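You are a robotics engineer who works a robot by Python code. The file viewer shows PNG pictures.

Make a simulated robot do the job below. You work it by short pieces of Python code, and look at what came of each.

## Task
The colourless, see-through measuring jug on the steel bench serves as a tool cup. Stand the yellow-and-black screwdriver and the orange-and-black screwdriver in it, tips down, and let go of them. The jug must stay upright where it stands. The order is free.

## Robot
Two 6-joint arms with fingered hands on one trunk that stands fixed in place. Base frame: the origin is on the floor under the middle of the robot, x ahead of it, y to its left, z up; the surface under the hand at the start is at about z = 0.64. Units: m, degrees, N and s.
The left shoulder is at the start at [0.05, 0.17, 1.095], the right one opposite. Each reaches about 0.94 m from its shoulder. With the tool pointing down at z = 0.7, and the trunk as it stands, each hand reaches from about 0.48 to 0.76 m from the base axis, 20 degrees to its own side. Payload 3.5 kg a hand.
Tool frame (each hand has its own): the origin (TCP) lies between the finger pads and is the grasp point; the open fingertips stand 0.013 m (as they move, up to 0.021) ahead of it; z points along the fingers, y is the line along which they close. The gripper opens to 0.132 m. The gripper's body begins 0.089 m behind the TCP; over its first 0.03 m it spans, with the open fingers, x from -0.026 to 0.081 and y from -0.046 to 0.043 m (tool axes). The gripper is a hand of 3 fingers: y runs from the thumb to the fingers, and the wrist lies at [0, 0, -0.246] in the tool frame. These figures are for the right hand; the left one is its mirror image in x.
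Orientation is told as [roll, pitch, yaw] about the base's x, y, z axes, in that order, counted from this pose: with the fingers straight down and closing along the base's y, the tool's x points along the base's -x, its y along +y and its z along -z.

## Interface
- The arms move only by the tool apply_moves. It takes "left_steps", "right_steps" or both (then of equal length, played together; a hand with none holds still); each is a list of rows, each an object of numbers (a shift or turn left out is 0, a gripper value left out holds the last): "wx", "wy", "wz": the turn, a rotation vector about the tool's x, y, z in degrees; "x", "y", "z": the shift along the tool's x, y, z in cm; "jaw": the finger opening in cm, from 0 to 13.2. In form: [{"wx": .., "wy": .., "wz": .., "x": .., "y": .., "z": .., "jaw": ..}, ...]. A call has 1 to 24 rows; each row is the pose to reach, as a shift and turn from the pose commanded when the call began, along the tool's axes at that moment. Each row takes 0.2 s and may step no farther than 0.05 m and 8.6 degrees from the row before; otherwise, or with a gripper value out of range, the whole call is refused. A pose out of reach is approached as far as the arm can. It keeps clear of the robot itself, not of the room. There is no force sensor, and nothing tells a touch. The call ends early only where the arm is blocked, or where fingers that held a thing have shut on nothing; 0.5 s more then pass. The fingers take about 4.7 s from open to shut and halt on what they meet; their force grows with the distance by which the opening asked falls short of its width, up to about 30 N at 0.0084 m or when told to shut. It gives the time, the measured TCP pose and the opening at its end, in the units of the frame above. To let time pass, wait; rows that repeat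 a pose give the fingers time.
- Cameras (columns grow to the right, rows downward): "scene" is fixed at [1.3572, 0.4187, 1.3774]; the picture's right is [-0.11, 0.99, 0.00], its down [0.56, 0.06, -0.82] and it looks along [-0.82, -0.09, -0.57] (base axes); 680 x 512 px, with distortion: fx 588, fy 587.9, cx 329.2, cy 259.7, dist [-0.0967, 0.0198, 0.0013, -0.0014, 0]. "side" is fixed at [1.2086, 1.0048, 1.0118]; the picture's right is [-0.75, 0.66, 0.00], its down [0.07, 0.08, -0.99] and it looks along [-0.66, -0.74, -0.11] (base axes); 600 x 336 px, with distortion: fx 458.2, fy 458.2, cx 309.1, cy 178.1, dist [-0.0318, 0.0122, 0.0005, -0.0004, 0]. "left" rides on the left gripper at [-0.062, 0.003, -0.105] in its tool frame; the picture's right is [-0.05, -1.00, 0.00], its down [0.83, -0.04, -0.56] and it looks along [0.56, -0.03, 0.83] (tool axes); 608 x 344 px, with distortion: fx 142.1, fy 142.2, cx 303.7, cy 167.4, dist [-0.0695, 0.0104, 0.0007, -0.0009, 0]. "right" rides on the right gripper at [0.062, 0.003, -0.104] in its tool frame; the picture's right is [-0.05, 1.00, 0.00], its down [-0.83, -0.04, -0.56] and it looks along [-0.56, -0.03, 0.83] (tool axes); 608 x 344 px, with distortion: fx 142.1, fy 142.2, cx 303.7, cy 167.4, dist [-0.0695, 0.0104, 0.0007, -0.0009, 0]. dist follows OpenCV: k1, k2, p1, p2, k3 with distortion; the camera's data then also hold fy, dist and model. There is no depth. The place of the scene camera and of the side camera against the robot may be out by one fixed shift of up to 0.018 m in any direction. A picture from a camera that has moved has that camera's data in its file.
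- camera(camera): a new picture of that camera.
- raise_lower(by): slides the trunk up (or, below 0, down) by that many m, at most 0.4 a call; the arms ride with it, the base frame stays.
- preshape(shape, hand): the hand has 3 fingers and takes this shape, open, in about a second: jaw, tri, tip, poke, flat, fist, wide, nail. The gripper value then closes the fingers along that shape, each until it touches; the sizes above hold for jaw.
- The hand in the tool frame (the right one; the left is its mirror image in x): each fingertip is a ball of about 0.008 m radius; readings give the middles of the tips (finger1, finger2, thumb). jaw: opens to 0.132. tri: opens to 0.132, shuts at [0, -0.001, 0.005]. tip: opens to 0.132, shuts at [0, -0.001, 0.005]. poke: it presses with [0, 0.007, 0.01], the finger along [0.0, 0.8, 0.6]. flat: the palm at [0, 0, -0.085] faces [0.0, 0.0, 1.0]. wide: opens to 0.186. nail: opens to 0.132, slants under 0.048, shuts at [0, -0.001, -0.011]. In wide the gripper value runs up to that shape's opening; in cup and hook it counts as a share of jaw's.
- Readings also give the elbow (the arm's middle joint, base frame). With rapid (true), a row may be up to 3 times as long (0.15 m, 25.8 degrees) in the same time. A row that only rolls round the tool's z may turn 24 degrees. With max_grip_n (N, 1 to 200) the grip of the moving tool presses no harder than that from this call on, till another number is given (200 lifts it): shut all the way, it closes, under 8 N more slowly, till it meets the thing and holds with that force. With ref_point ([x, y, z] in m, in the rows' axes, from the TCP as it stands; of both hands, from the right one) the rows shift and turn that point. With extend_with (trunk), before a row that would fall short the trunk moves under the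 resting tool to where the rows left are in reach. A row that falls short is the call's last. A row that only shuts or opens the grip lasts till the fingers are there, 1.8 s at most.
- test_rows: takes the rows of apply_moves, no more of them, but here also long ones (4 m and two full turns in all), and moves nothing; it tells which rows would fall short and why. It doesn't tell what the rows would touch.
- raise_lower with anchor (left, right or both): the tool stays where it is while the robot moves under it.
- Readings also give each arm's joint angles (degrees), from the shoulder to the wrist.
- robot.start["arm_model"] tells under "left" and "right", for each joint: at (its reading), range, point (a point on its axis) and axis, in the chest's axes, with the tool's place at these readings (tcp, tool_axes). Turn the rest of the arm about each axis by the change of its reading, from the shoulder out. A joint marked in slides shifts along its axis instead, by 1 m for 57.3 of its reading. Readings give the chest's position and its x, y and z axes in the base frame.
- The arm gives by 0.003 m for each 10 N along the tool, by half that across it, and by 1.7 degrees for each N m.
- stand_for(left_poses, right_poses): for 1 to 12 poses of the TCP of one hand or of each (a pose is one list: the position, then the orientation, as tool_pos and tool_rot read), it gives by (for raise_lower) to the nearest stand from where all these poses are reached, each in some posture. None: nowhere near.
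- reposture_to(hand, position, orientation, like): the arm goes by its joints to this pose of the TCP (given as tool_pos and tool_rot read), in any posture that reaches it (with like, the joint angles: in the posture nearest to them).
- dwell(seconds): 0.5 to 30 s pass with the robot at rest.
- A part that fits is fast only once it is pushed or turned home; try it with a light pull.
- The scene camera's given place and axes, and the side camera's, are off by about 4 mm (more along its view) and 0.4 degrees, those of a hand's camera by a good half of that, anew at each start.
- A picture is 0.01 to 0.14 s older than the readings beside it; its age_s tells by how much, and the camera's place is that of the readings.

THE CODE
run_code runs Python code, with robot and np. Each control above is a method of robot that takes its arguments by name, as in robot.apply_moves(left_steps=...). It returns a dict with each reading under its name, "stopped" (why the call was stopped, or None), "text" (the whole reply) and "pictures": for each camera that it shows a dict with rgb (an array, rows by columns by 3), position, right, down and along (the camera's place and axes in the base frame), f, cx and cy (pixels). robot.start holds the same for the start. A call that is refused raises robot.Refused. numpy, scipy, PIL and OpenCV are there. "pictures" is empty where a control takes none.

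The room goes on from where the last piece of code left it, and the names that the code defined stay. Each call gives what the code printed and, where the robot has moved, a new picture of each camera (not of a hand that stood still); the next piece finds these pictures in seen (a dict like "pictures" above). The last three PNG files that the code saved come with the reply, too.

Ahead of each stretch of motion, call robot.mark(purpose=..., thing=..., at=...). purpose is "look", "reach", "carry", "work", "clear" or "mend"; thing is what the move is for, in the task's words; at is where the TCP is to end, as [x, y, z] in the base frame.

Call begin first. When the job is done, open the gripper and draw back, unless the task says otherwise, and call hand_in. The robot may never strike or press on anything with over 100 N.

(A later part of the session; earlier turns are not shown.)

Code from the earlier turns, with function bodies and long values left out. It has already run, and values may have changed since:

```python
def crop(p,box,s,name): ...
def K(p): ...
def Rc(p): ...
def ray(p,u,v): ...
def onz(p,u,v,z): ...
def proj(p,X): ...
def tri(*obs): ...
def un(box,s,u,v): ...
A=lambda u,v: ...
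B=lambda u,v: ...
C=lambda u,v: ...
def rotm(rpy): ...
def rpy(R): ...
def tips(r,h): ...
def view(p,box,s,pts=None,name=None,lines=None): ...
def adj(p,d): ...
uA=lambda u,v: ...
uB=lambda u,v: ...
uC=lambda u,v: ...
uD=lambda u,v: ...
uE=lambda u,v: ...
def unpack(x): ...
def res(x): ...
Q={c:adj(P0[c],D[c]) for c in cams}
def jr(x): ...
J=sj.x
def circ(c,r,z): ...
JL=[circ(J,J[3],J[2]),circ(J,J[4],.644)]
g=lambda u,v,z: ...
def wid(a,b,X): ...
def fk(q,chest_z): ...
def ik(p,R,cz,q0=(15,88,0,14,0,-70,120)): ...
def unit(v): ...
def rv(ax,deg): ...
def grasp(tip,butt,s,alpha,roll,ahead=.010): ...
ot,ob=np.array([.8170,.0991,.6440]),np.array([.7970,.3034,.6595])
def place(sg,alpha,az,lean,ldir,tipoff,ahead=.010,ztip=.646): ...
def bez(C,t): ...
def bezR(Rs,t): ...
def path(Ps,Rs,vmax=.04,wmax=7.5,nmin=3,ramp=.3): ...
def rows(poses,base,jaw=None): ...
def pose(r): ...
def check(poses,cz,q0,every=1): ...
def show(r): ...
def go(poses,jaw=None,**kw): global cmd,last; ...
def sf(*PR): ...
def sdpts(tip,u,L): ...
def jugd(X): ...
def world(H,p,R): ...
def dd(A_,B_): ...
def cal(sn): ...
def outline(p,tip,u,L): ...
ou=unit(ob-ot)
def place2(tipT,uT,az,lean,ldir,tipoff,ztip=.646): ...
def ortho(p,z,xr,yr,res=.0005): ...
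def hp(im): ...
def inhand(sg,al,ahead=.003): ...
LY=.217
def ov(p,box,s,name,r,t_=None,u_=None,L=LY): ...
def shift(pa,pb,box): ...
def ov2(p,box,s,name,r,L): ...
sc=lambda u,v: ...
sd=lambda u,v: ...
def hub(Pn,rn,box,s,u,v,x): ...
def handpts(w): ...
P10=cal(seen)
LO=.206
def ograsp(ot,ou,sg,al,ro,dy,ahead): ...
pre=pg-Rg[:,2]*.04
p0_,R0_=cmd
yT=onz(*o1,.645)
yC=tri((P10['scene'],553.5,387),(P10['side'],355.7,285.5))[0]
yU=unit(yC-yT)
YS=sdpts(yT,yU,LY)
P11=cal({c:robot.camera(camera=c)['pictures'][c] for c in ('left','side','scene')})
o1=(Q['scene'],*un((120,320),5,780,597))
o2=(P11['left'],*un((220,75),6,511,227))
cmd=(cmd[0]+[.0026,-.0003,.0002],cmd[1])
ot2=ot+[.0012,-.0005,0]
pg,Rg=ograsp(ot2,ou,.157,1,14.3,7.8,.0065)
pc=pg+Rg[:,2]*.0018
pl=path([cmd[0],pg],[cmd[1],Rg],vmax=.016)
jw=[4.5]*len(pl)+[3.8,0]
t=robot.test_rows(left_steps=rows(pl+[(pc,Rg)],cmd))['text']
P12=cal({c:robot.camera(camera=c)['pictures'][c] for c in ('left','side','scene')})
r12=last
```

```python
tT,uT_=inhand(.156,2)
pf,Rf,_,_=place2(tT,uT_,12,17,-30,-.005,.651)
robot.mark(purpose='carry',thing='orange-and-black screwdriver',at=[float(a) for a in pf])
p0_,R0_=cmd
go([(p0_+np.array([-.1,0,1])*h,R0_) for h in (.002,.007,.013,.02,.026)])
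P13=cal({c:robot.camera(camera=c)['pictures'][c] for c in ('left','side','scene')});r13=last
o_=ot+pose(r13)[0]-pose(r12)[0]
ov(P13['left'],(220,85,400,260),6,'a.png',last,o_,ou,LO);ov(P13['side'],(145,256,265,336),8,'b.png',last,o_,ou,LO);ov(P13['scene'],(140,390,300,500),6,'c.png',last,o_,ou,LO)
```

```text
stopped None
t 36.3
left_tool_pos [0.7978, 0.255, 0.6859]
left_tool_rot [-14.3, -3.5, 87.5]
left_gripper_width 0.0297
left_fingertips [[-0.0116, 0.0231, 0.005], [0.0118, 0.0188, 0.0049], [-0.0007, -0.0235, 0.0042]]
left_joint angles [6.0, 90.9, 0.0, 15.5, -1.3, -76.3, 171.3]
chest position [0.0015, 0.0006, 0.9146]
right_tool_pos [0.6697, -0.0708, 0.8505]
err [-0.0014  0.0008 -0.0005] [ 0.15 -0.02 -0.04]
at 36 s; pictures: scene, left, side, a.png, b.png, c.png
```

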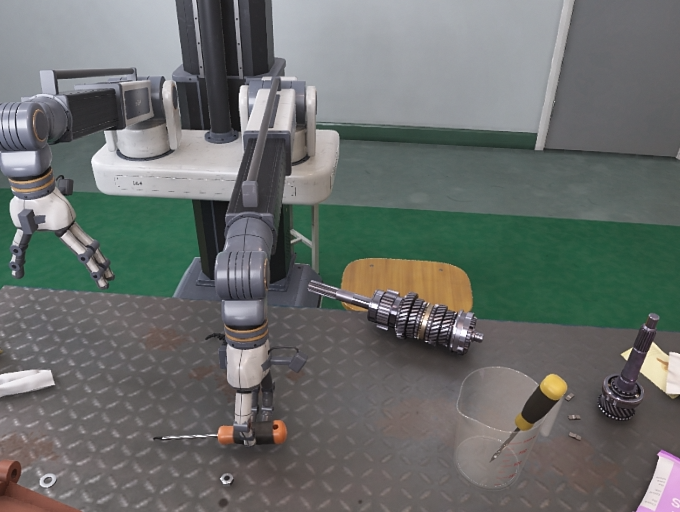

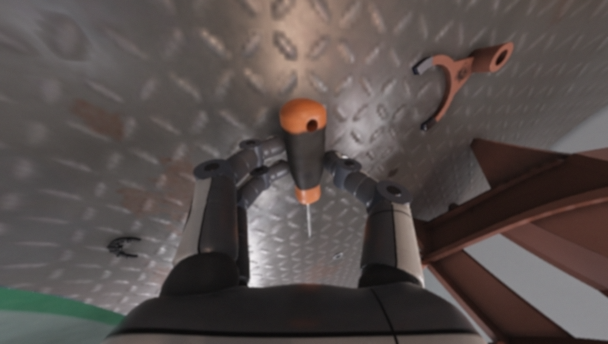

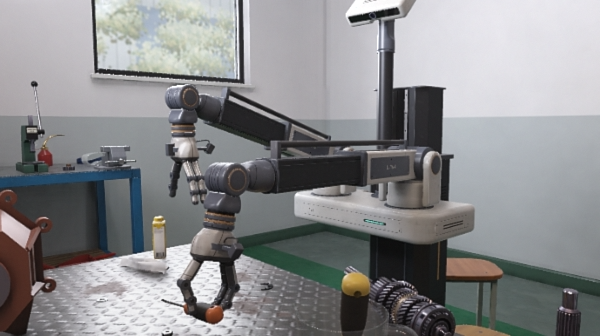

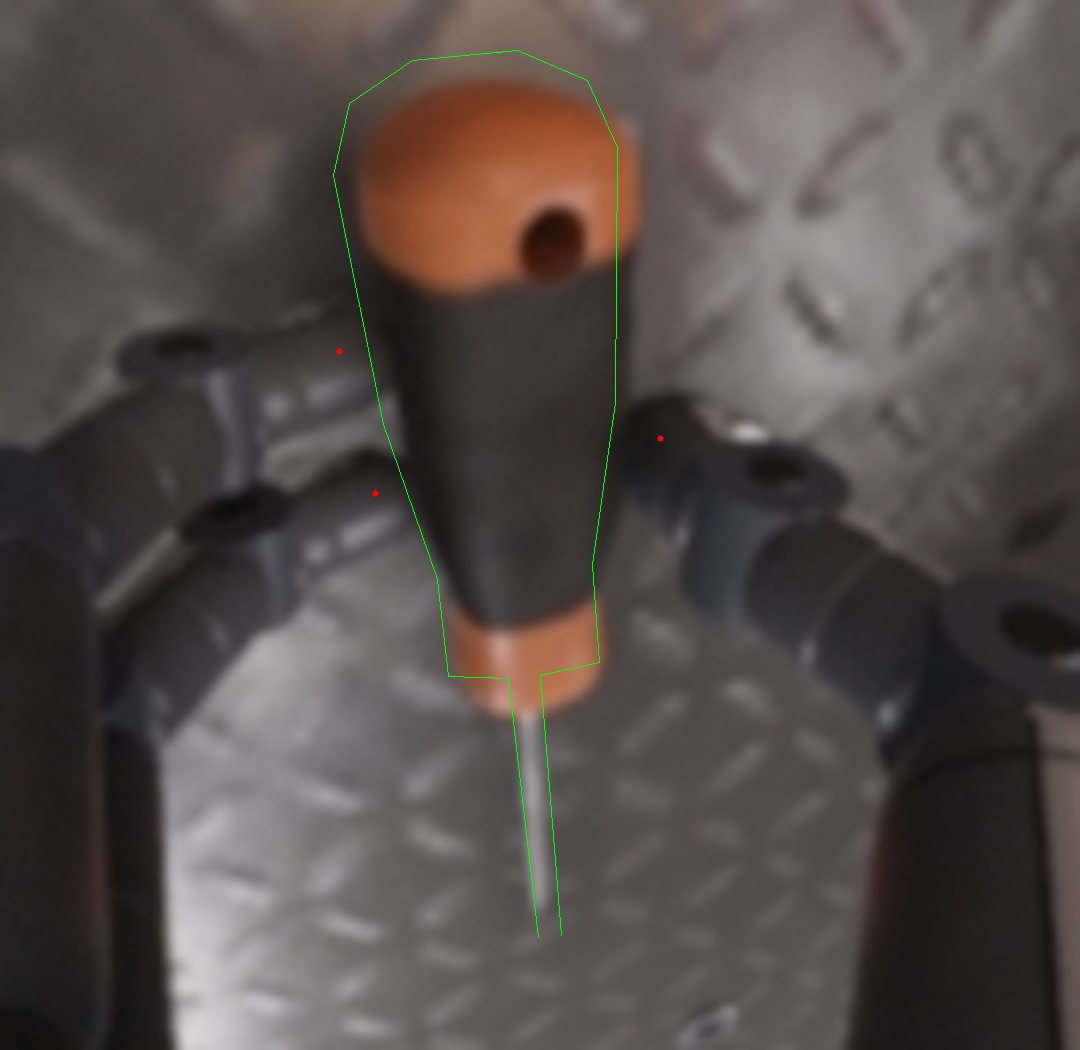

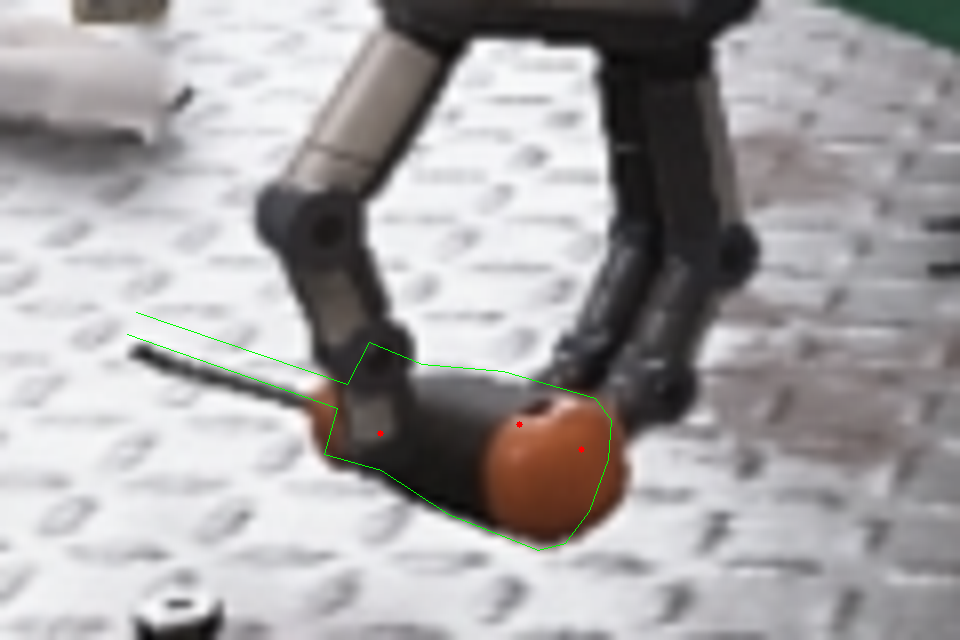

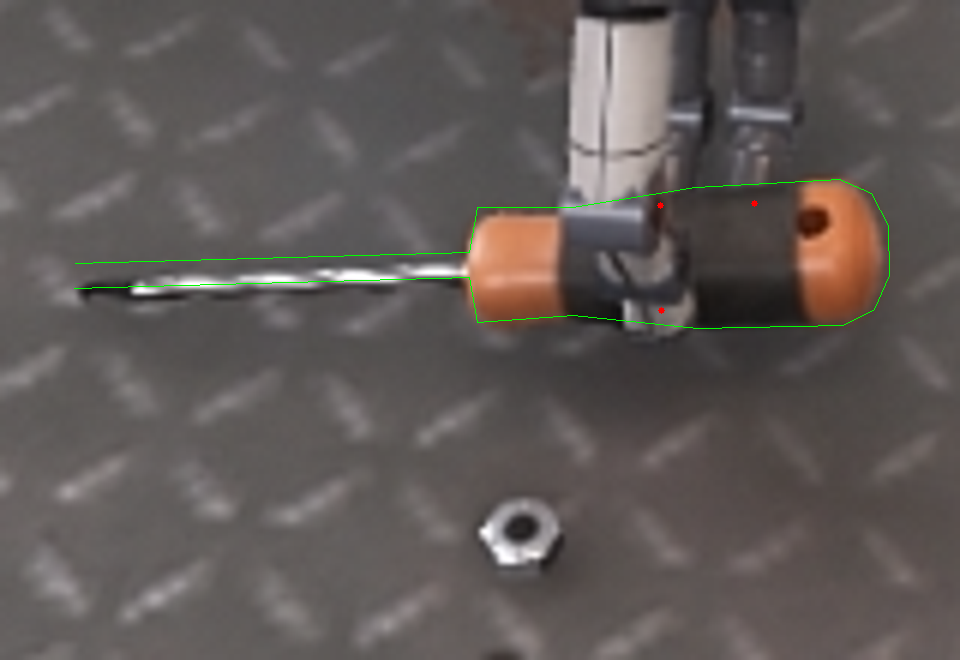

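```python
P14=cal({c:robot.camera(camera=c)['pictures'][c] for c in ('left','side','scene')})
print(shift(P13['left'],P14['left'],(275,92,335,135)),shift(P13['scene'],P14['scene'],(150,430,215,445)),shift(P13['side'],P14['side'],(158,296,182,308)))
pp,R=pose(last)
a=(P13['scene'],*un((140,390),6,78,292));b=(P13['side'],*un((145,256),8,133,350));Xt=tri(a,b)
a=(P13['scene'],*un((140,390),6,835,251));b=(P13['side'],*un((145,256),8,556,470));Xc=tri(a,b)
tT=R.T@(Xt[0]-pp);uT_=R.T@unit(Xc[0]-Xt[0]);print(Xt,Xc,tT,uT_,tT+uT_*.157)
out=[]
for az in (0,8,16,40,48,56):
  for ld in (-45,-35,-25,-15):
    for off,lat in ((0,.008),(-.005,.008),(-.01,.008),(-.005,.014)):
      d=np.array([np.cos(np.radians(ld)),np.sin(np.radians(ld))]);to=d*off+np.array([d[1],-d[0]])*lat
      for lean in np.arange(10,35,.5):
        p,R,tip,u=place2(tT,uT_,az,lean,ld,to,.650)
        if jugd(sdpts(tip,u,LO))<.005: break
      H1=world(handpts(.027),p,R);H2=world(handpts(.045),p,R)
      out.append((az,ld,off,lat,lean,jugd(H1),jugd(H2),dd(H2,YS),dd(sdpts(tip,u,LO),YS),p,R))
out.sort(key=lambda o:-min(o[5],o[6],o[7]*.6))
for o in out[:22]: print(np.round(o[:9],4),ik(o[9],o[10],.9146,(30,85,0,13,-40 if o[0]>30 else 40,-25,90)).round(0))
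```

```text
[-0.00825085 -0.00596702] [-0.00050835 -0.00053167] [-0.01759131 -0.01084495]
(array([0.8137, 0.1004, 0.6609]), [0.0001, 0.0001]) (array([0.7973, 0.2927, 0.6846]), [0.0005, 0.0005]) [ 0.15499873 -0.01808237  0.02067347] [-0.9899391   0.10824509 -0.09112395] [-0.00042171 -0.00108789  0.00636701]
[  0.     -45.       0.       0.008   15.       0.0029   0.0027   0.0128   0.0077] [ 38.  86.   0.  13.  69. -38.  -3.]
[  8.     -35.       0.       0.008   15.       0.0031   0.0027   0.0106   0.0078] [ 35.  86.   0.  13.  62. -28.   6.]
[ 16.     -25.       0.       0.008   15.       0.0032   0.0026   0.0072   0.0079] [ 32.  86.   0.  13.  49. -20.  22.]
[  0.     -35.       0.       0.008   15.       0.0038   0.0026   0.006    0.0078] [ 37.  87.   0.  14.  66. -39.   2.]
[  0.     -25.      -0.005    0.014   16.5      0.0034   0.0026   0.0051   0.0142] [ 37.  88.   0.  14.  61. -40.   8.]
[  8.     -25.       0.       0.008   15.       0.0041   0.0026   0.0043   0.0079] [ 35.  87.   0.  13.  59. -30.  12.]
[ 16.     -15.      -0.005    0.014   16.5      0.0027   0.0025   0.0064   0.0144] [ 32.  87.   0.  13.  41. -22.  31.]
[  8.     -25.      -0.005    0.014   16.5      0.0025   0.0025   0.0098   0.0142] [ 35.  87.   0.  13.  55. -30.  14.]
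[ 16.     -35.       0.       0.008   15.       0.0025   0.0028   0.0131   0.0078] [ 32.  85.   0.  12.  54. -18.  15.]
[  8.     -45.       0.       0.008   15.       0.0023   0.0029   0.0163   0.0077] [ 35.  85.   0.  12.  67. -27.  -0.]
[  0.     -35.      -0.005    0.014   16.5      0.0023   0.0026   0.0119   0.0139] [ 37.  87.   0.  14.  63. -39.   4.]
[ 40.     -15.       0.       0.008   15.       0.0022   0.003    0.0102   0.0079] [ 23.  85.   0.  13. -61. -20. 135.]
[  8.     -15.      -0.005    0.014   16.5      0.0036   0.0026   0.0033   0.0144] [ 35.  88.   0.  14.  53. -31.  19.]
[ 16.     -45.       0.       0.008   15.       0.0019   0.0031   0.0188   0.0077] [ 32.  85.   0.  12.  63. -16.   5.]
[ 48.     -15.       0.       0.008   15.       0.0019   0.0032   0.0145   0.0079] [ 21.  85.   0.  14. -75. -29. 149.]
[ 16.     -25.      -0.005    0.014   16.5      0.0018   0.0027   0.0124   0.0142] [ 32.  87.   0.  12.  45. -21.  25.]
[ 40.     -25.       0.       0.008   15.       0.0018   0.0032   0.0171   0.0079] [ 23.  84.   0.  12. -71. -19. 144.]
[  8.     -35.      -0.005    0.014   16.5      0.0017   0.0027   0.0157   0.0139] [ 35.  86.   0.  12.  59. -29.   8.]
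[ 56.     -15.       0.       0.008   15.       0.0016   0.0033   0.0192   0.0079] [ 18.  84.   0.  15. -81. -39. 156.]
[  0.     -45.      -0.005    0.014   16.5      0.0015   0.0027   0.0182   0.0135] [ 37.  86.   0.  13.  67. -38.  -2.]
[ 48.     -25.       0.       0.008   15.       0.0015   0.0033   0.0216   0.0079] [ 20.  84.   0.  13. -82. -29. 155.]
[ 40.     -35.       0.       0.008   15.       0.0015   0.0033   0.0239   0.0078] [ 23.  83.   0.  12. -82. -19. 153.]
at 36 s; pictures: none, as the robot has not moved
```

```python
def toff(ld,off,lat): d=np.array([np.cos(np.radians(ld)),np.sin(np.radians(ld))]);return d*off+np.array([d[1],-d[0]])*lat
pf,Rf,_,_=place2(tT,uT_,46,15.5,-18,toff(-18,-.005,.009),.652)
pa,Ra,_,_=place2(tT,uT_,46,12,-18,toff(-18,-.005,.009),.812)
Rm=bezR([cmd[1],Ra],.85)
pl=path([cmd[0],cmd[0]+[-.015,.04,.13],pa+[-.03,-.14,.035],pa],[cmd[1],bezR([cmd[1],Ra],.3),Rm,Ra],vmax=.032,wmax=7,ramp=.33)
check(pl,.9146,last['left_joint angles'],2)
cl=[(round(float((p+R@tT)[2]),3),round(float(jugd(sdpts(p+R@tT,R@uT_,LO))),3),round(float(dd(sdpts(p+R@tT,R@uT_,LO),YS)),3)) for p,R in pl];print(cl)
t=robot.test_rows(left_steps=rows(pl,cmd))['text'];print(len(pl),t)
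robot.mark(purpose='carry',thing='orange-and-black screwdriver',at=[float(a) for a in pf])
if t.startswith('every row') and min(min(c[1:]) for c in cl)>.02 and min(c[0] for c in cl)>.66: go(pl)
```

```text
0 [0.798 0.256 0.693] [  5.8  91.3   0.   15.5  -2.2 -76.4 170.9]
2 [0.796 0.265 0.716] [  5.1  93.    0.   15.2  -6.3 -77.1 169.2]
4 [0.793 0.281 0.752] [  4.4  95.5   0.   14.8 -12.7 -77.7 165.9]
6 [0.789 0.309 0.799] [  3.9  98.4   0.   14.2 -21.2 -77.2 160.2]
8 [0.786 0.346 0.849] [  4.3 100.8   0.   13.5 -30.1 -74.2 152.9]
10 [0.785 0.388 0.894] [  5.9 102.3   0.   12.7 -37.8 -68.5 145.4]
12 [0.786 0.437 0.933] [  8.9 102.8   0.   12.1 -44.  -59.9 138. ]
14 [0.79  0.491 0.96 ] [ 13.4 102.2   0.   11.8 -48.3 -49.3 131.8]
16 [0.796 0.537 0.97 ] [ 17.5 100.8   0.   12.  -50.9 -40.2 128.2]
18 [0.801 0.568 0.97 ] [ 20.4  99.4   0.   12.5 -52.4 -34.3 126.8]
20 [0.805 0.585 0.967] [ 21.8  98.6   0.   12.8 -53.3 -31.5 126.5]
[(0.665, 0.248, 0.305), (0.67, 0.243, 0.303), (0.676, 0.237, 0.301), (0.684, 0.228, 0.298), (0.693, 0.217, 0.291), (0.703, 0.204, 0.281), (0.714, 0.192, 0.271), (0.727, 0.182, 0.26), (0.739, 0.176, 0.248), (0.751, 0.173, 0.236), (0.763, 0.171, 0.223), (0.776, 0.162, 0.212), (0.787, 0.146, 0.199), (0.798, 0.118, 0.18), (0.807, 0.081, 0.155), (0.813, 0.05, 0.129), (0.815, 0.032, 0.1), (0.816, 0.03, 0.076), (0.815, 0.039, 0.058), (0.813, 0.047, 0.046), (0.812, 0.052, 0.038)]
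21 every row is in reach
left fingertips at the last pose, as now bent (base frame): [[0.795, 0.603, 0.983], [0.79, 0.602, 0.959], [0.822, 0.571, 0.958]]
stopped None
t 41.0
left_tool_pos [0.8014, 0.5851, 0.9673]
left_tool_rot [58.3, -70.0, -12.7]
left_gripper_width 0.0297
left_fingertips [[-0.0116, 0.0231, 0.005], [0.0118, 0.0188, 0.0049], [-0.0007, -0.0235, 0.0042]]
left_joint angles [22.0, 98.8, 0.0, 12.6, -53.4, -31.6, 126.5]
chest position [0.0014, 0.0008, 0.9146]
right_tool_pos [0.6697, -0.0706, 0.8505]
err [-0.0034  0.0004  0.0007] [ 0.12 -0.03  0.17]
at 41 s; pictures: scene, left, side
```

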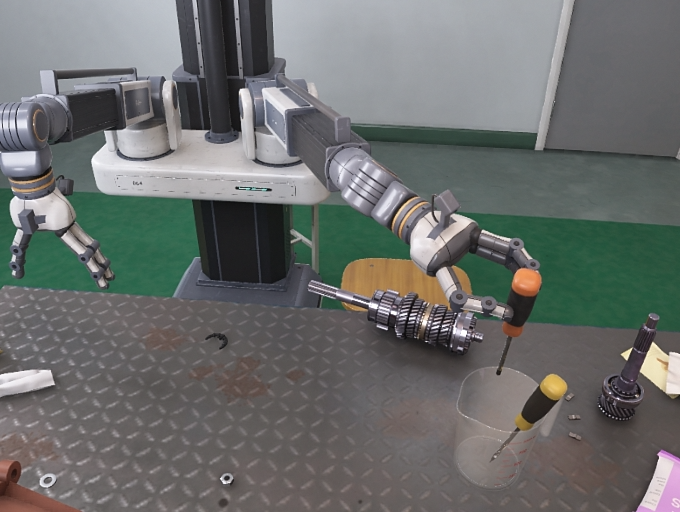

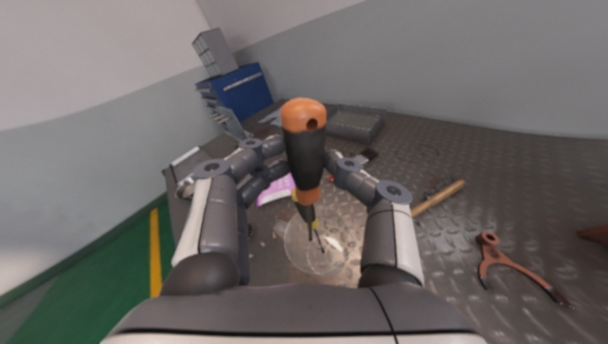

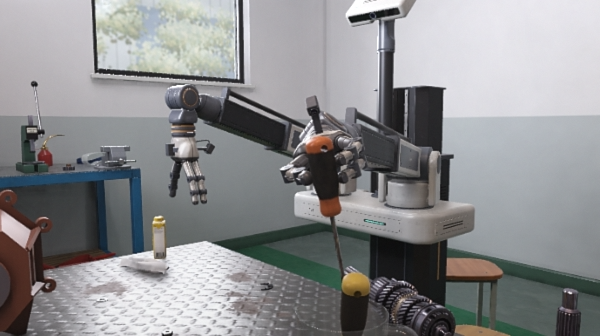

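```python
P15=cal(seen);r15=last
ov2(P15['left'],(250,180,380,290),8,'a.png',last,LO);ov2(P15['side'],(265,110,405,336),5,'b.png',last,LO);ov2(P15['scene'],(420,210,590,440),5,'c.png',last,LO)
```

```text
at 41 s; pictures: a.png, b.png, c.png
```

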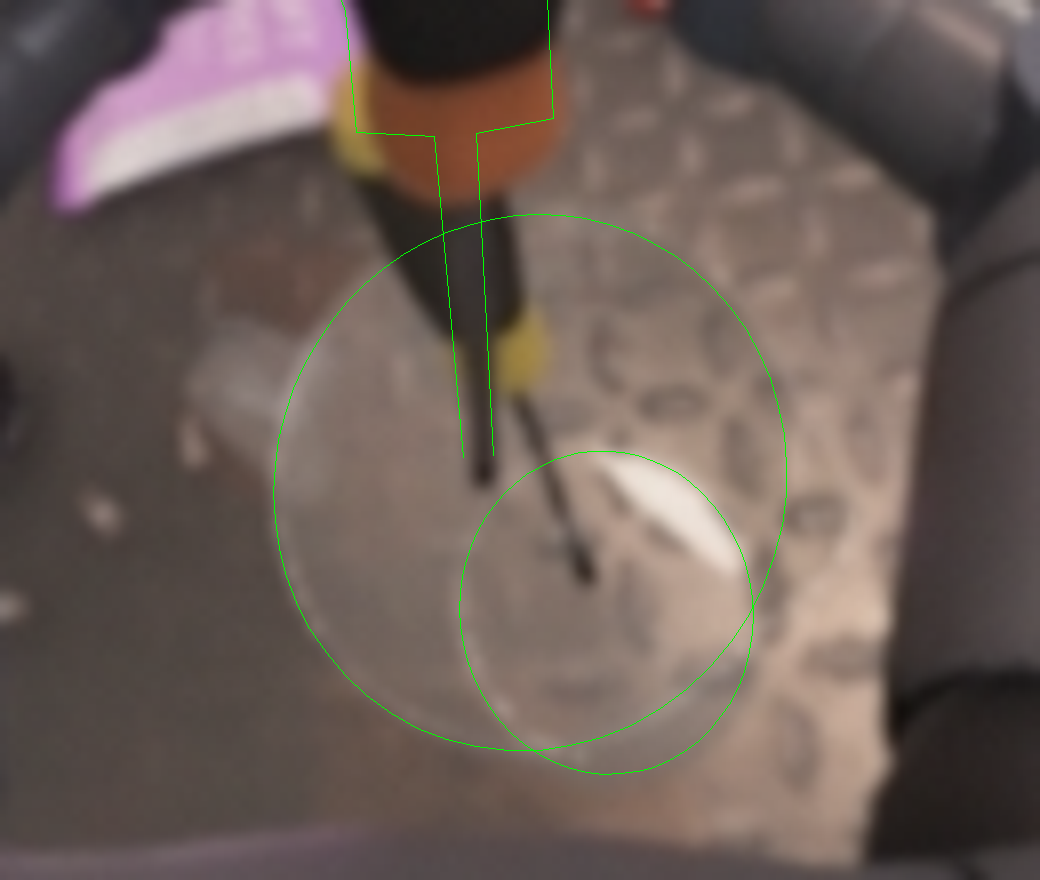

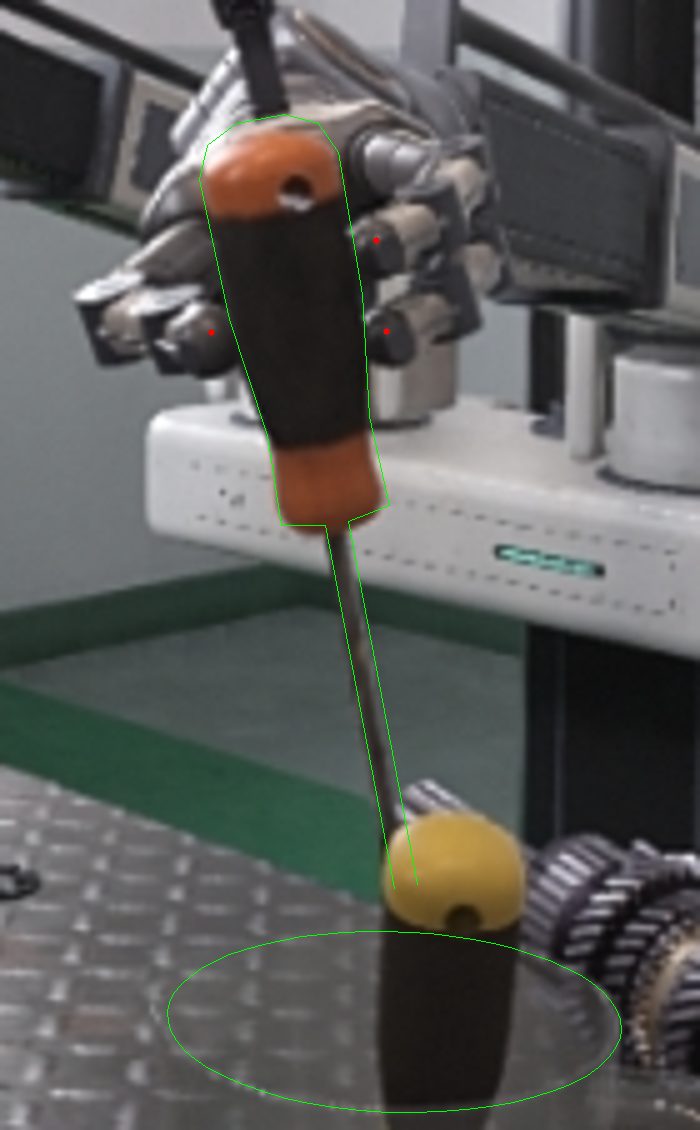

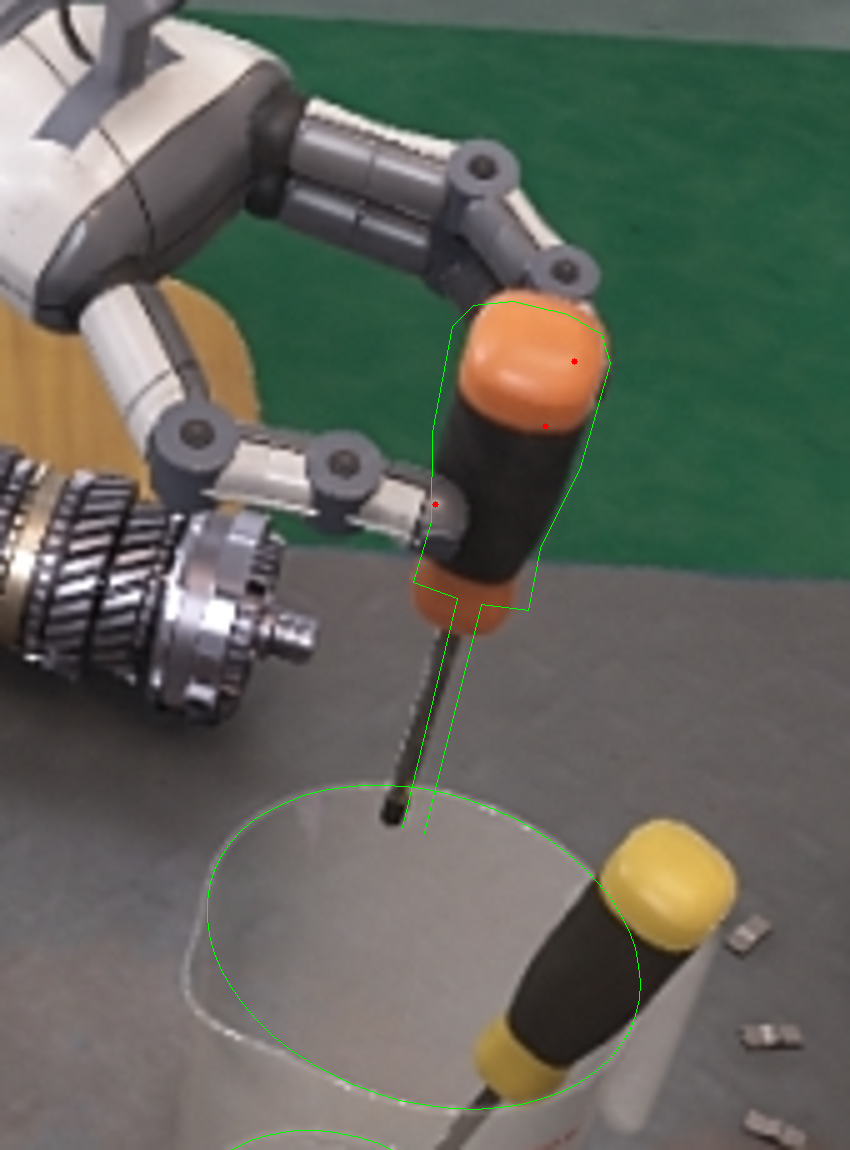

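```python
pp,R=pose(last)
a=(P15['scene'],*un((420,210),5,391,825));b=(P15['left'],*un((250,180),8,482,484));Xt=tri(a,b)
a=(P15['scene'],*un((420,210),5,533,361));b=(P15['side'],*un((265,110),5,272,176));Xc=tri(a,b)
tT=R.T@(Xt[0]-pp);uT_=R.T@unit(Xc[0]-Xt[0]);print(Xt,Xc,tT,uT_,tT+uT_*.158)
for az,ld in ((46,-18),(44,-10),(40,-12)):
 for zt in (.650,.653):
  for off,lean in ((-.004,12),(-.004,14),(-.004,16),(-.010,15),(-.010,17)):
      p,R,tip,u=place2(tT,uT_,az,lean,ld,toff(ld,off,.009),zt)
      H1=world(handpts(.027),p,R);H2=world(handpts(.045),p,R);sp=sdpts(tip,u,LO)
      print(az,ld,zt,off,lean,np.round([jugd(sp),jugd(H1),jugd(H2),dd(H2,YS),dd(sp,YS)],4),ik(p,R,.9146,last['left_joint angles']).round(0),(p-R[:,2]*.246).round(3))
```

```text
(array([0.7723, 0.5947, 0.8111]), [0.0007, 0.0007]) (array([0.8146, 0.5878, 0.9993]), [0.0008, 0.0008]) [ 0.15721112 -0.01951031  0.01553779] [-0.9920421   0.1135148  -0.05446896] [ 0.00046846 -0.00157497  0.00693169]
46 -18 0.65 -0.004 12 [0.0157 0.0043 0.0037 0.0193 0.0095] [ 22.  83.   0.  13. -84. -25. 160.] [0.638 0.407 0.842]
46 -18 0.65 -0.004 14 [0.0108 0.0035 0.0024 0.0177 0.0095] [ 22.  84.   0.  13. -81. -25. 156.] [0.644 0.406 0.845]
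46 -18 0.65 -0.004 16 [0.0059 0.0026 0.0029 0.0168 0.0095] [ 21.  84.   0.  13. -79. -26. 152.] [0.65  0.404 0.848]
46 -18 0.65 -0.01 15 [0.0138 0.0025 0.0006 0.0184 0.0121] [ 22.  84.   0.  13. -80. -25. 154.] [0.641 0.407 0.846]
46 -18 0.65 -0.01 17 [ 0.0088  0.0016 -0.0001  0.0171  0.0121] [ 21.  84.   0.  13. -78. -26. 149.] [0.647 0.406 0.849]
46 -18 0.653 -0.004 12 [0.0166 0.0071 0.0067 0.0197 0.0102] [ 22.  84.   0.  12. -84. -25. 159.] [0.638 0.407 0.845]
46 -18 0.653 -0.004 14 [0.0119 0.0064 0.0052 0.0182 0.0102] [ 22.  84.   0.  13. -81. -25. 155.] [0.644 0.406 0.848]
46 -18 0.653 -0.004 16 [0.007  0.0056 0.0052 0.0172 0.0102] [ 21.  84.   0.  13. -78. -26. 151.] [0.65  0.404 0.851]
46 -18 0.653 -0.01 15 [0.0148 0.0047 0.0036 0.0189 0.0128] [ 22.  84.   0.  13. -80. -25. 153.] [0.641 0.407 0.849]
46 -18 0.653 -0.01 17 [0.0099 0.0038 0.0025 0.0175 0.0128] [ 21.  84.   0.  13. -77. -26. 149.] [0.647 0.406 0.852]
44 -10 0.65 -0.004 12 [0.0157 0.0049 0.0044 0.014  0.0096] [ 23.  84.   0.  13. -77. -22. 154.] [0.635 0.418 0.85 ]
44 -10 0.65 -0.004 14 [0.0108 0.0043 0.0028 0.0117 0.0096] [ 23.  85.   0.  13. -73. -23. 149.] [0.641 0.418 0.854]
44 -10 0.65 -0.004 16 [0.0059 0.0032 0.0029 0.0101 0.0096] [ 22.  85.   0.  13. -70. -23. 144.] [0.648 0.417 0.858]
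44 -10 0.65 -0.01 15 [0.0138 0.0025 0.0013 0.0128 0.0124] [ 23.  85.   0.  13. -71. -23. 146.] [0.639 0.419 0.856]
44 -10 0.65 -0.01 17 [0.0088 0.0016 0.0002 0.0107 0.0124] [ 23.  85.   0.  13. -68. -23. 141.] [0.645 0.418 0.86 ]
44 -10 0.653 -0.004 12 [0.0166 0.0079 0.0074 0.0144 0.0103] [ 23.  84.   0.  13. -76. -22. 153.] [0.635 0.418 0.853]
44 -10 0.653 -0.004 14 [0.0119 0.0073 0.0057 0.0121 0.0103] [ 23.  85.   0.  13. -73. -23. 148.] [0.641 0.418 0.857]
44 -10 0.653 -0.004 16 [0.007  0.0062 0.0054 0.0105 0.0103] [ 22.  85.   0.  13. -69. -23. 143.] [0.648 0.417 0.861]
44 -10 0.653 -0.01 15 [0.0148 0.0054 0.0043 0.0133 0.0132] [ 23.  85.   0.  13. -71. -23. 145.] [0.639 0.419 0.859]
44 -10 0.653 -0.01 17 [0.0099 0.0046 0.003  0.0112 0.0132] [ 23.  85.   0.  13. -67. -24. 140.] [0.645 0.418 0.863]
40 -12 0.65 -0.004 12 [0.0157 0.0051 0.0046 0.0126 0.0096] [ 24.  84.   0.  12. -72. -17. 149.] [0.623 0.43  0.852]
40 -12 0.65 -0.004 14 [0.0108 0.0046 0.0029 0.0106 0.0096] [ 24.  85.   0.  12. -67. -18. 142.] [0.629 0.43  0.856]
40 -12 0.65 -0.004 16 [0.0059 0.0034 0.0029 0.0093 0.0096] [ 24.  85.   0.  13. -63. -19. 136.] [0.636 0.429 0.86 ]
40 -12 0.65 -0.01 15 [0.0138 0.0027 0.0015 0.0116 0.0124] [ 24.  85.   0.  12. -65. -18. 139.] [0.627 0.431 0.858]
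40 -12 0.65 -0.01 17 [0.0088 0.0018 0.0003 0.0097 0.0124] [ 24.  85.   0.  13. -61. -19. 133.] [0.633 0.43  0.862]
40 -12 0.653 -0.004 12 [0.0166 0.0081 0.0075 0.0131 0.0103] [ 24.  85.   0.  12. -72. -17. 148.] [0.623 0.43  0.855]
40 -12 0.653 -0.004 14 [0.0119 0.0073 0.0058 0.011  0.0103] [ 24.  85.   0.  12. -67. -18. 142.] [0.629 0.43  0.859]
40 -12 0.653 -0.004 16 [0.007  0.0063 0.0054 0.0097 0.0103] [ 24.  85.   0.  13. -62. -19. 136.] [0.636 0.429 0.863]
40 -12 0.653 -0.01 15 [0.0148 0.0056 0.0045 0.012  0.0131] [ 24.  85.   0.  12. -64. -18. 138.] [0.627 0.431 0.861]
40 -12 0.653 -0.01 17 [0.0099 0.0048 0.0031 0.0102 0.0131] [ 24.  85.   0.  13. -60. -19. 133.] [0.633 0.43  0.865]
at 41 s; pictures: none, as the robot has not moved
```

```python
spx=[(235,232),(212,270),(200,320),(187,370),(190,400),(210,425),(240,440),(290,460),(345,487),(380,498)]
SP=np.array([onz(Q['scene'],*un((420,330),5,*q),J[2]+.001) for q in spx]);SP=np.vstack([np.linspace(a,b,10) for a,b in zip(SP,SP[1:])]);SP=np.c_[SP,np.full(len(SP),.001)]
cmd=(cmd[0]+[-.003,.0003,.0006],cmd[1])
pf,Rf,tipf,uf=place2(tT,uT_,45,16.3,-13,toff(-13,-.004,.009),.652)
print('spout',dd(world(handpts(.027),pf,Rf),SP),dd(world(handpts(.045),pf,Rf),SP))
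pl=path([cmd[0],(cmd[0]+pf)/2+[.002,-.002,0],pf],[cmd[1],bezR([cmd[1],Rf],.5),Rf],vmax=.025,ramp=.4)
cl=np.array([(jugd(sdpts(p+R@tT,R@uT_,LO)),jugd(world(handpts(.027),p,R)),dd(sdpts(p+R@tT,R@uT_,LO),YS),dd(world(handpts(.027),p,R),YS),dd(world(handpts(.045),p,R),SP)) for p,R in pl]);print(cl.round(3))
t=robot.test_rows(left_steps=rows(pl,cmd))['text'];print(len(pl),t)
robot.mark(purpose='carry',thing='orange-and-black screwdriver',at=[float(a) for a in pf])
if t.startswith('every row') and cl.min()>.0035:
    go(pl)
    P16=cal({c:robot.camera(camera=c)['pictures'][c] for c in ('left','side','scene')});r16=last
    ov2(P16['left'],(170,80,440,300),4,'a.png',last,LO);ov2(P16['side'],(260,220,400,336),7,'b.png',last,LO);ov2(P16['scene'],(420,300,590,500),5,'c.png',last,LO)
```

```text
spout 0.002449360224229579 0.00210524859317398
[[0.043 0.158 0.044 0.105 0.155]
 [0.039 0.147 0.042 0.094 0.144]
 [0.038 0.13  0.038 0.08  0.127]
 [0.037 0.108 0.033 0.062 0.105]
 [0.036 0.084 0.03  0.044 0.08 ]
 [0.03  0.06  0.027 0.032 0.056]
 [0.018 0.038 0.021 0.025 0.034]
 [0.013 0.022 0.015 0.021 0.019]
 [0.009 0.011 0.012 0.018 0.008]
 [0.006 0.005 0.01  0.017 0.002]]
10 every row is in reach
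left fingertips at the last pose, as now bent (base frame): [[0.813, 0.602, 0.823], [0.807, 0.601, 0.799], [0.837, 0.569, 0.796]]
at 41 s; pictures: scene, side
```

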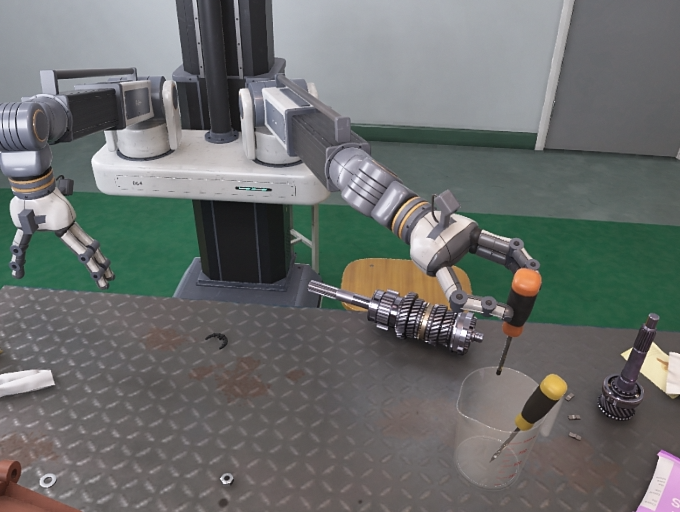

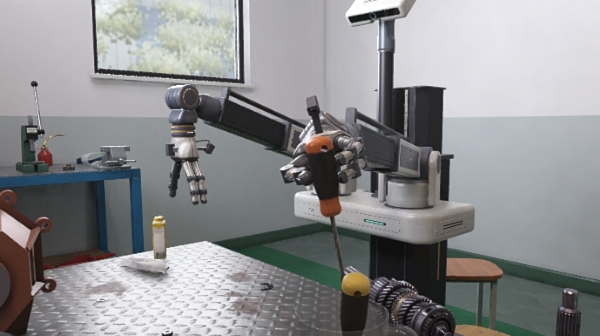

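```python
pf,Rf,tipf,uf=place2(tT,uT_,43,16.3,-10,toff(-10,-.004,.009),.6532)
print('spout',dd(world(handpts(.027),pf,Rf),SP),dd(world(handpts(.045),pf,Rf),SP),dd(world(handpts(.045),pf,Rf),YS))
pl=path([cmd[0],(cmd[0]+pf)/2+[.002,-.002,0],pf],[cmd[1],bezR([cmd[1],Rf],.5),Rf],vmax=.025,ramp=.4)
cl=np.array([(jugd(sdpts(p+R@tT,R@uT_,LO)),jugd(world(handpts(.027),p,R)),dd(sdpts(p+R@tT,R@uT_,LO),YS),dd(world(handpts(.027),p,R),YS),dd(world(handpts(.045),p,R),SP)) for p,R in pl]);print(cl.min(0).round(4))
t=robot.test_rows(left_steps=rows(pl,cmd))['text'];print(len(pl),t)
robot.mark(purpose='carry',thing='orange-and-black screwdriver',at=[float(a) for a in pf])
if t.startswith('every row') and cl.min()>.0035:
    go(pl)
    P16=cal({c:robot.camera(camera=c)['pictures'][c] for c in ('left','side','scene')});r16=last
    ov2(P16['left'],(170,80,440,300),4,'a.png',last,LO);ov2(P16['side'],(260,220,400,336),7,'b.png',last,LO);ov2(P16['scene'],(420,300,590,500),5,'c.png',last,LO)
```

```text
spout 0.0037120519431808737 0.0033513899333159685 0.00979283486522101
[0.0064 0.0062 0.0104 0.0144 0.0034]
10 every row is in reach
left fingertips at the last pose, as now bent (base frame): [[0.815, 0.605, 0.824], [0.808, 0.604, 0.8], [0.838, 0.571, 0.797]]
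at 41 s; pictures: scene, side
```

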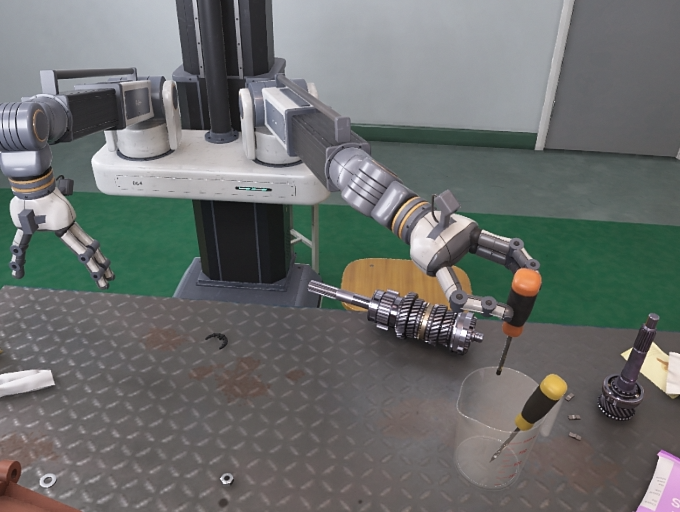

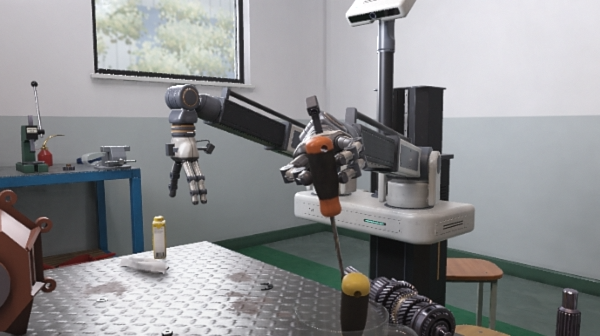

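```python
robot.mark(purpose='carry',thing='orange-and-black screwdriver',at=[float(a) for a in pf])
go(pl)
P16=cal({c:robot.camera(camera=c)['pictures'][c] for c in ('left','side','scene')});r16=last
ov2(P16['left'],(170,80,440,300),4,'a.png',last,LO);ov2(P16['side'],(260,220,400,336),7,'b.png',last,LO);ov2(P16['scene'],(420,300,590,500),5,'c.png',last,LO)
```

```text
stopped None
t 43.3
left_tool_pos [0.8202, 0.585, 0.8071]
left_tool_rot [55.4, -66.7, -14.0]
left_gripper_width 0.0297
left_fingertips [[-0.0116, 0.0231, 0.005], [0.0118, 0.0188, 0.0049], [-0.0007, -0.0235, 0.0042]]
left_joint angles [22.7, 85.4, 0.0, 13.1, -67.0, -22.3, 140.7]
chest position [0.0015, 0.0009, 0.9146]
right_tool_pos [0.6697, -0.0705, 0.8505]
err [ 0.0013 -0.0011 -0.0003] [-0.04 -0.1  -0.05]
at 43 s; pictures: scene, left, side, a.png, b.png, c.png
```

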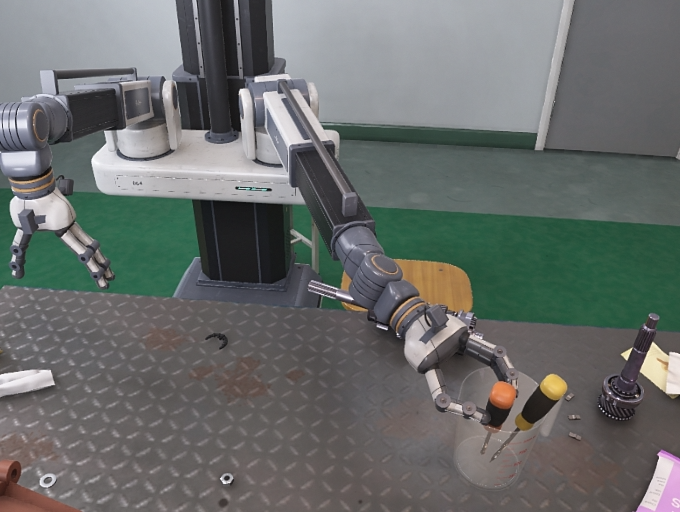

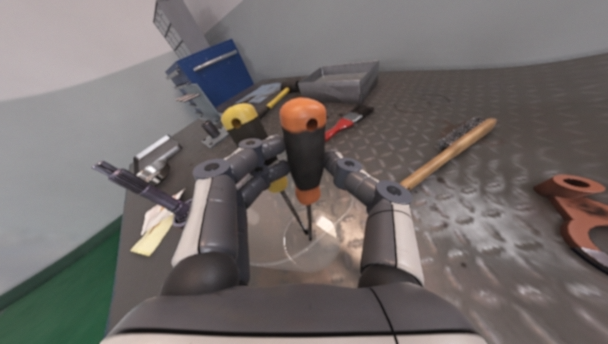

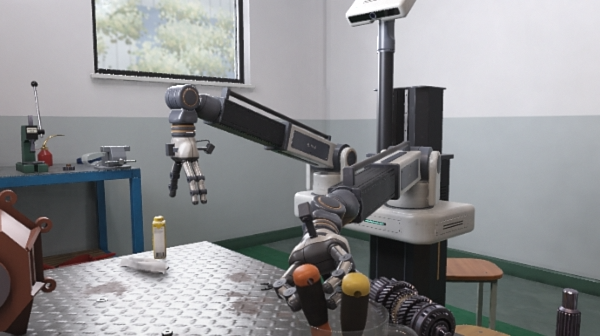

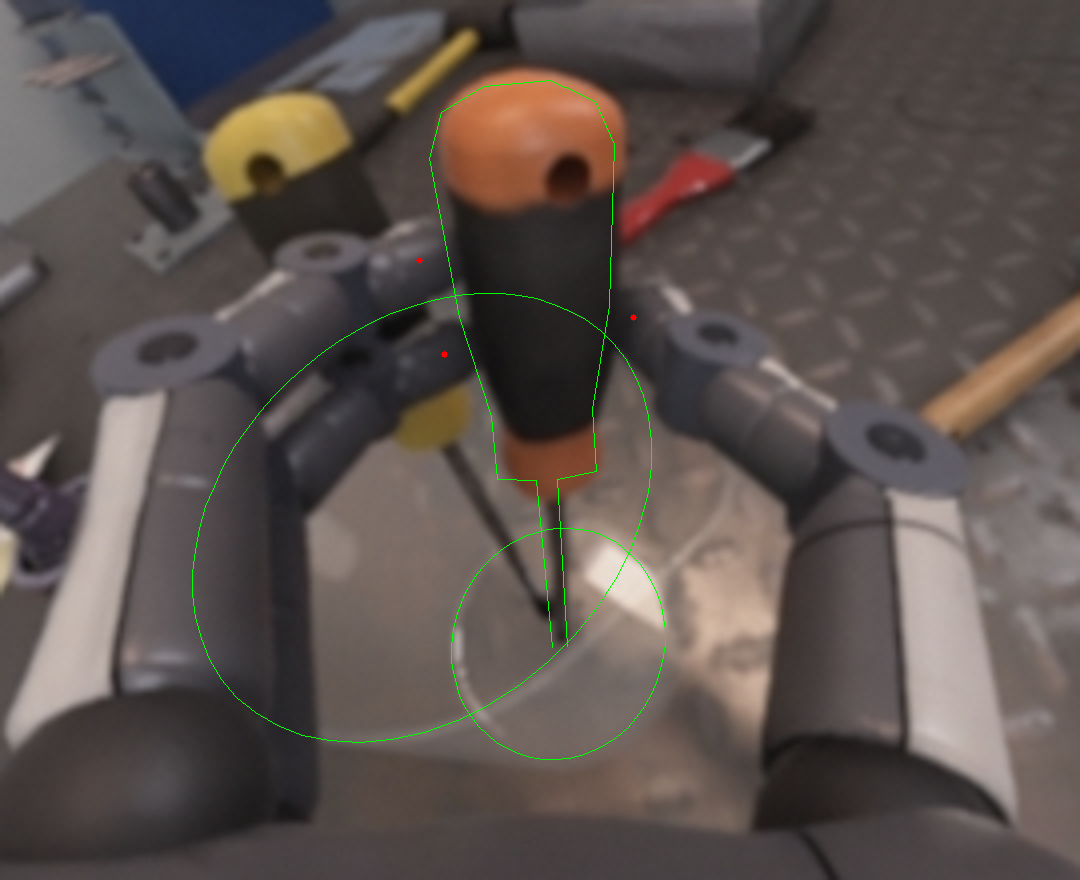

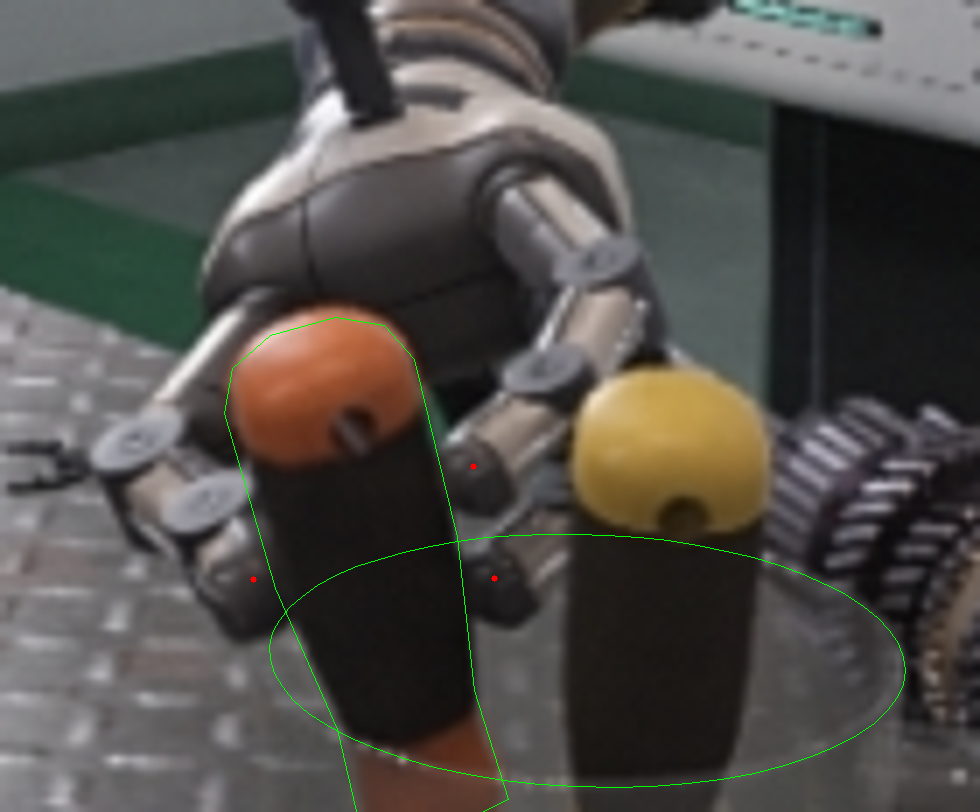

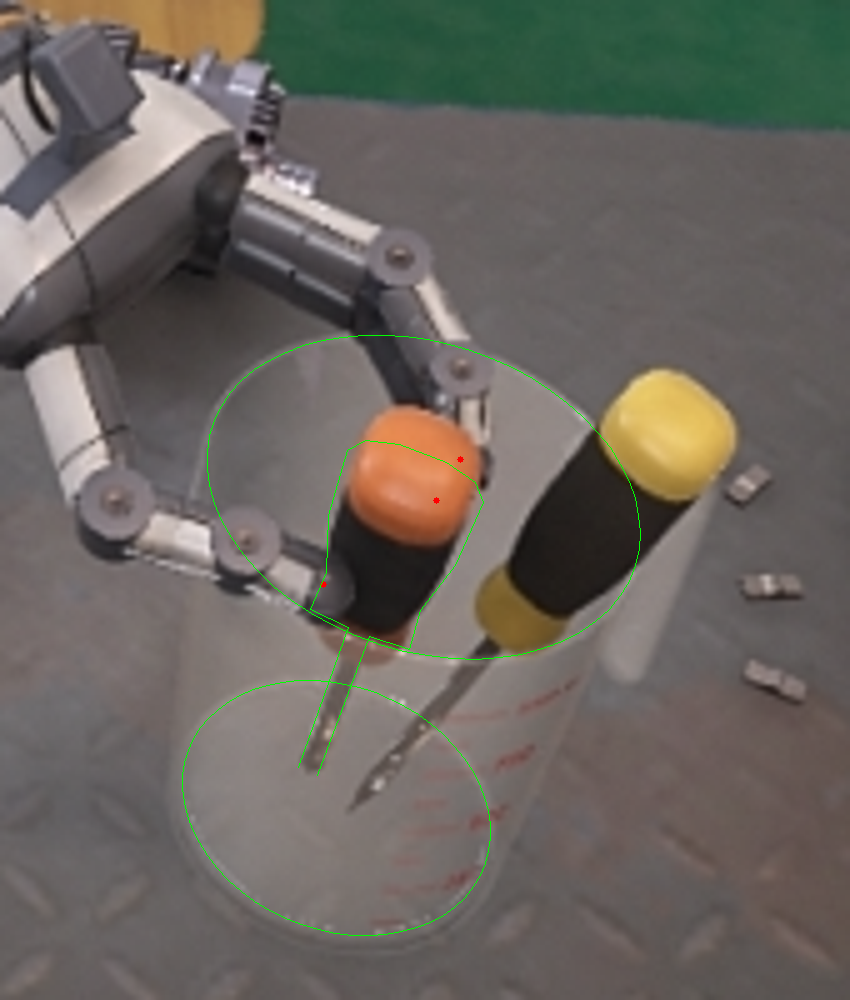

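```python
robot.mark(purpose='clear',thing='orange-and-black screwdriver',at=[float(a) for a in cmd[0]])
go([cmd],4.9)
P17=cal({c:robot.camera(camera=c)['pictures'][c] for c in ('left','side','scene')});r17=last
ov2(P17['left'],(170,80,440,300),4,'a.png',last,LO);ov2(P17['side'],(260,220,400,336),7,'b.png',last,LO);ov2(P17['scene'],(420,300,590,500),5,'c.png',last,LO)
```

```text
stopped None
t 44.5
left_tool_pos [0.8214, 0.5852, 0.8073]
left_tool_rot [55.5, -66.8, -14.1]
left_gripper_width 0.0484
left_fingertips [[-0.0118, 0.0309, 0.0054], [0.0121, 0.0319, 0.0047], [-0.0003, -0.033, 0.0039]]
left_joint angles [22.7, 85.4, 0.0, 13.1, -66.8, -22.3, 140.5]
chest position [0.0014, 0.0008, 0.9146]
right_tool_pos [0.6698, -0.0706, 0.8504]
err [ 0.0025 -0.0009 -0.0001] [-0.03 -0.21 -0.06]
at 45 s; pictures: scene, left, side, a.png, b.png, c.png
```

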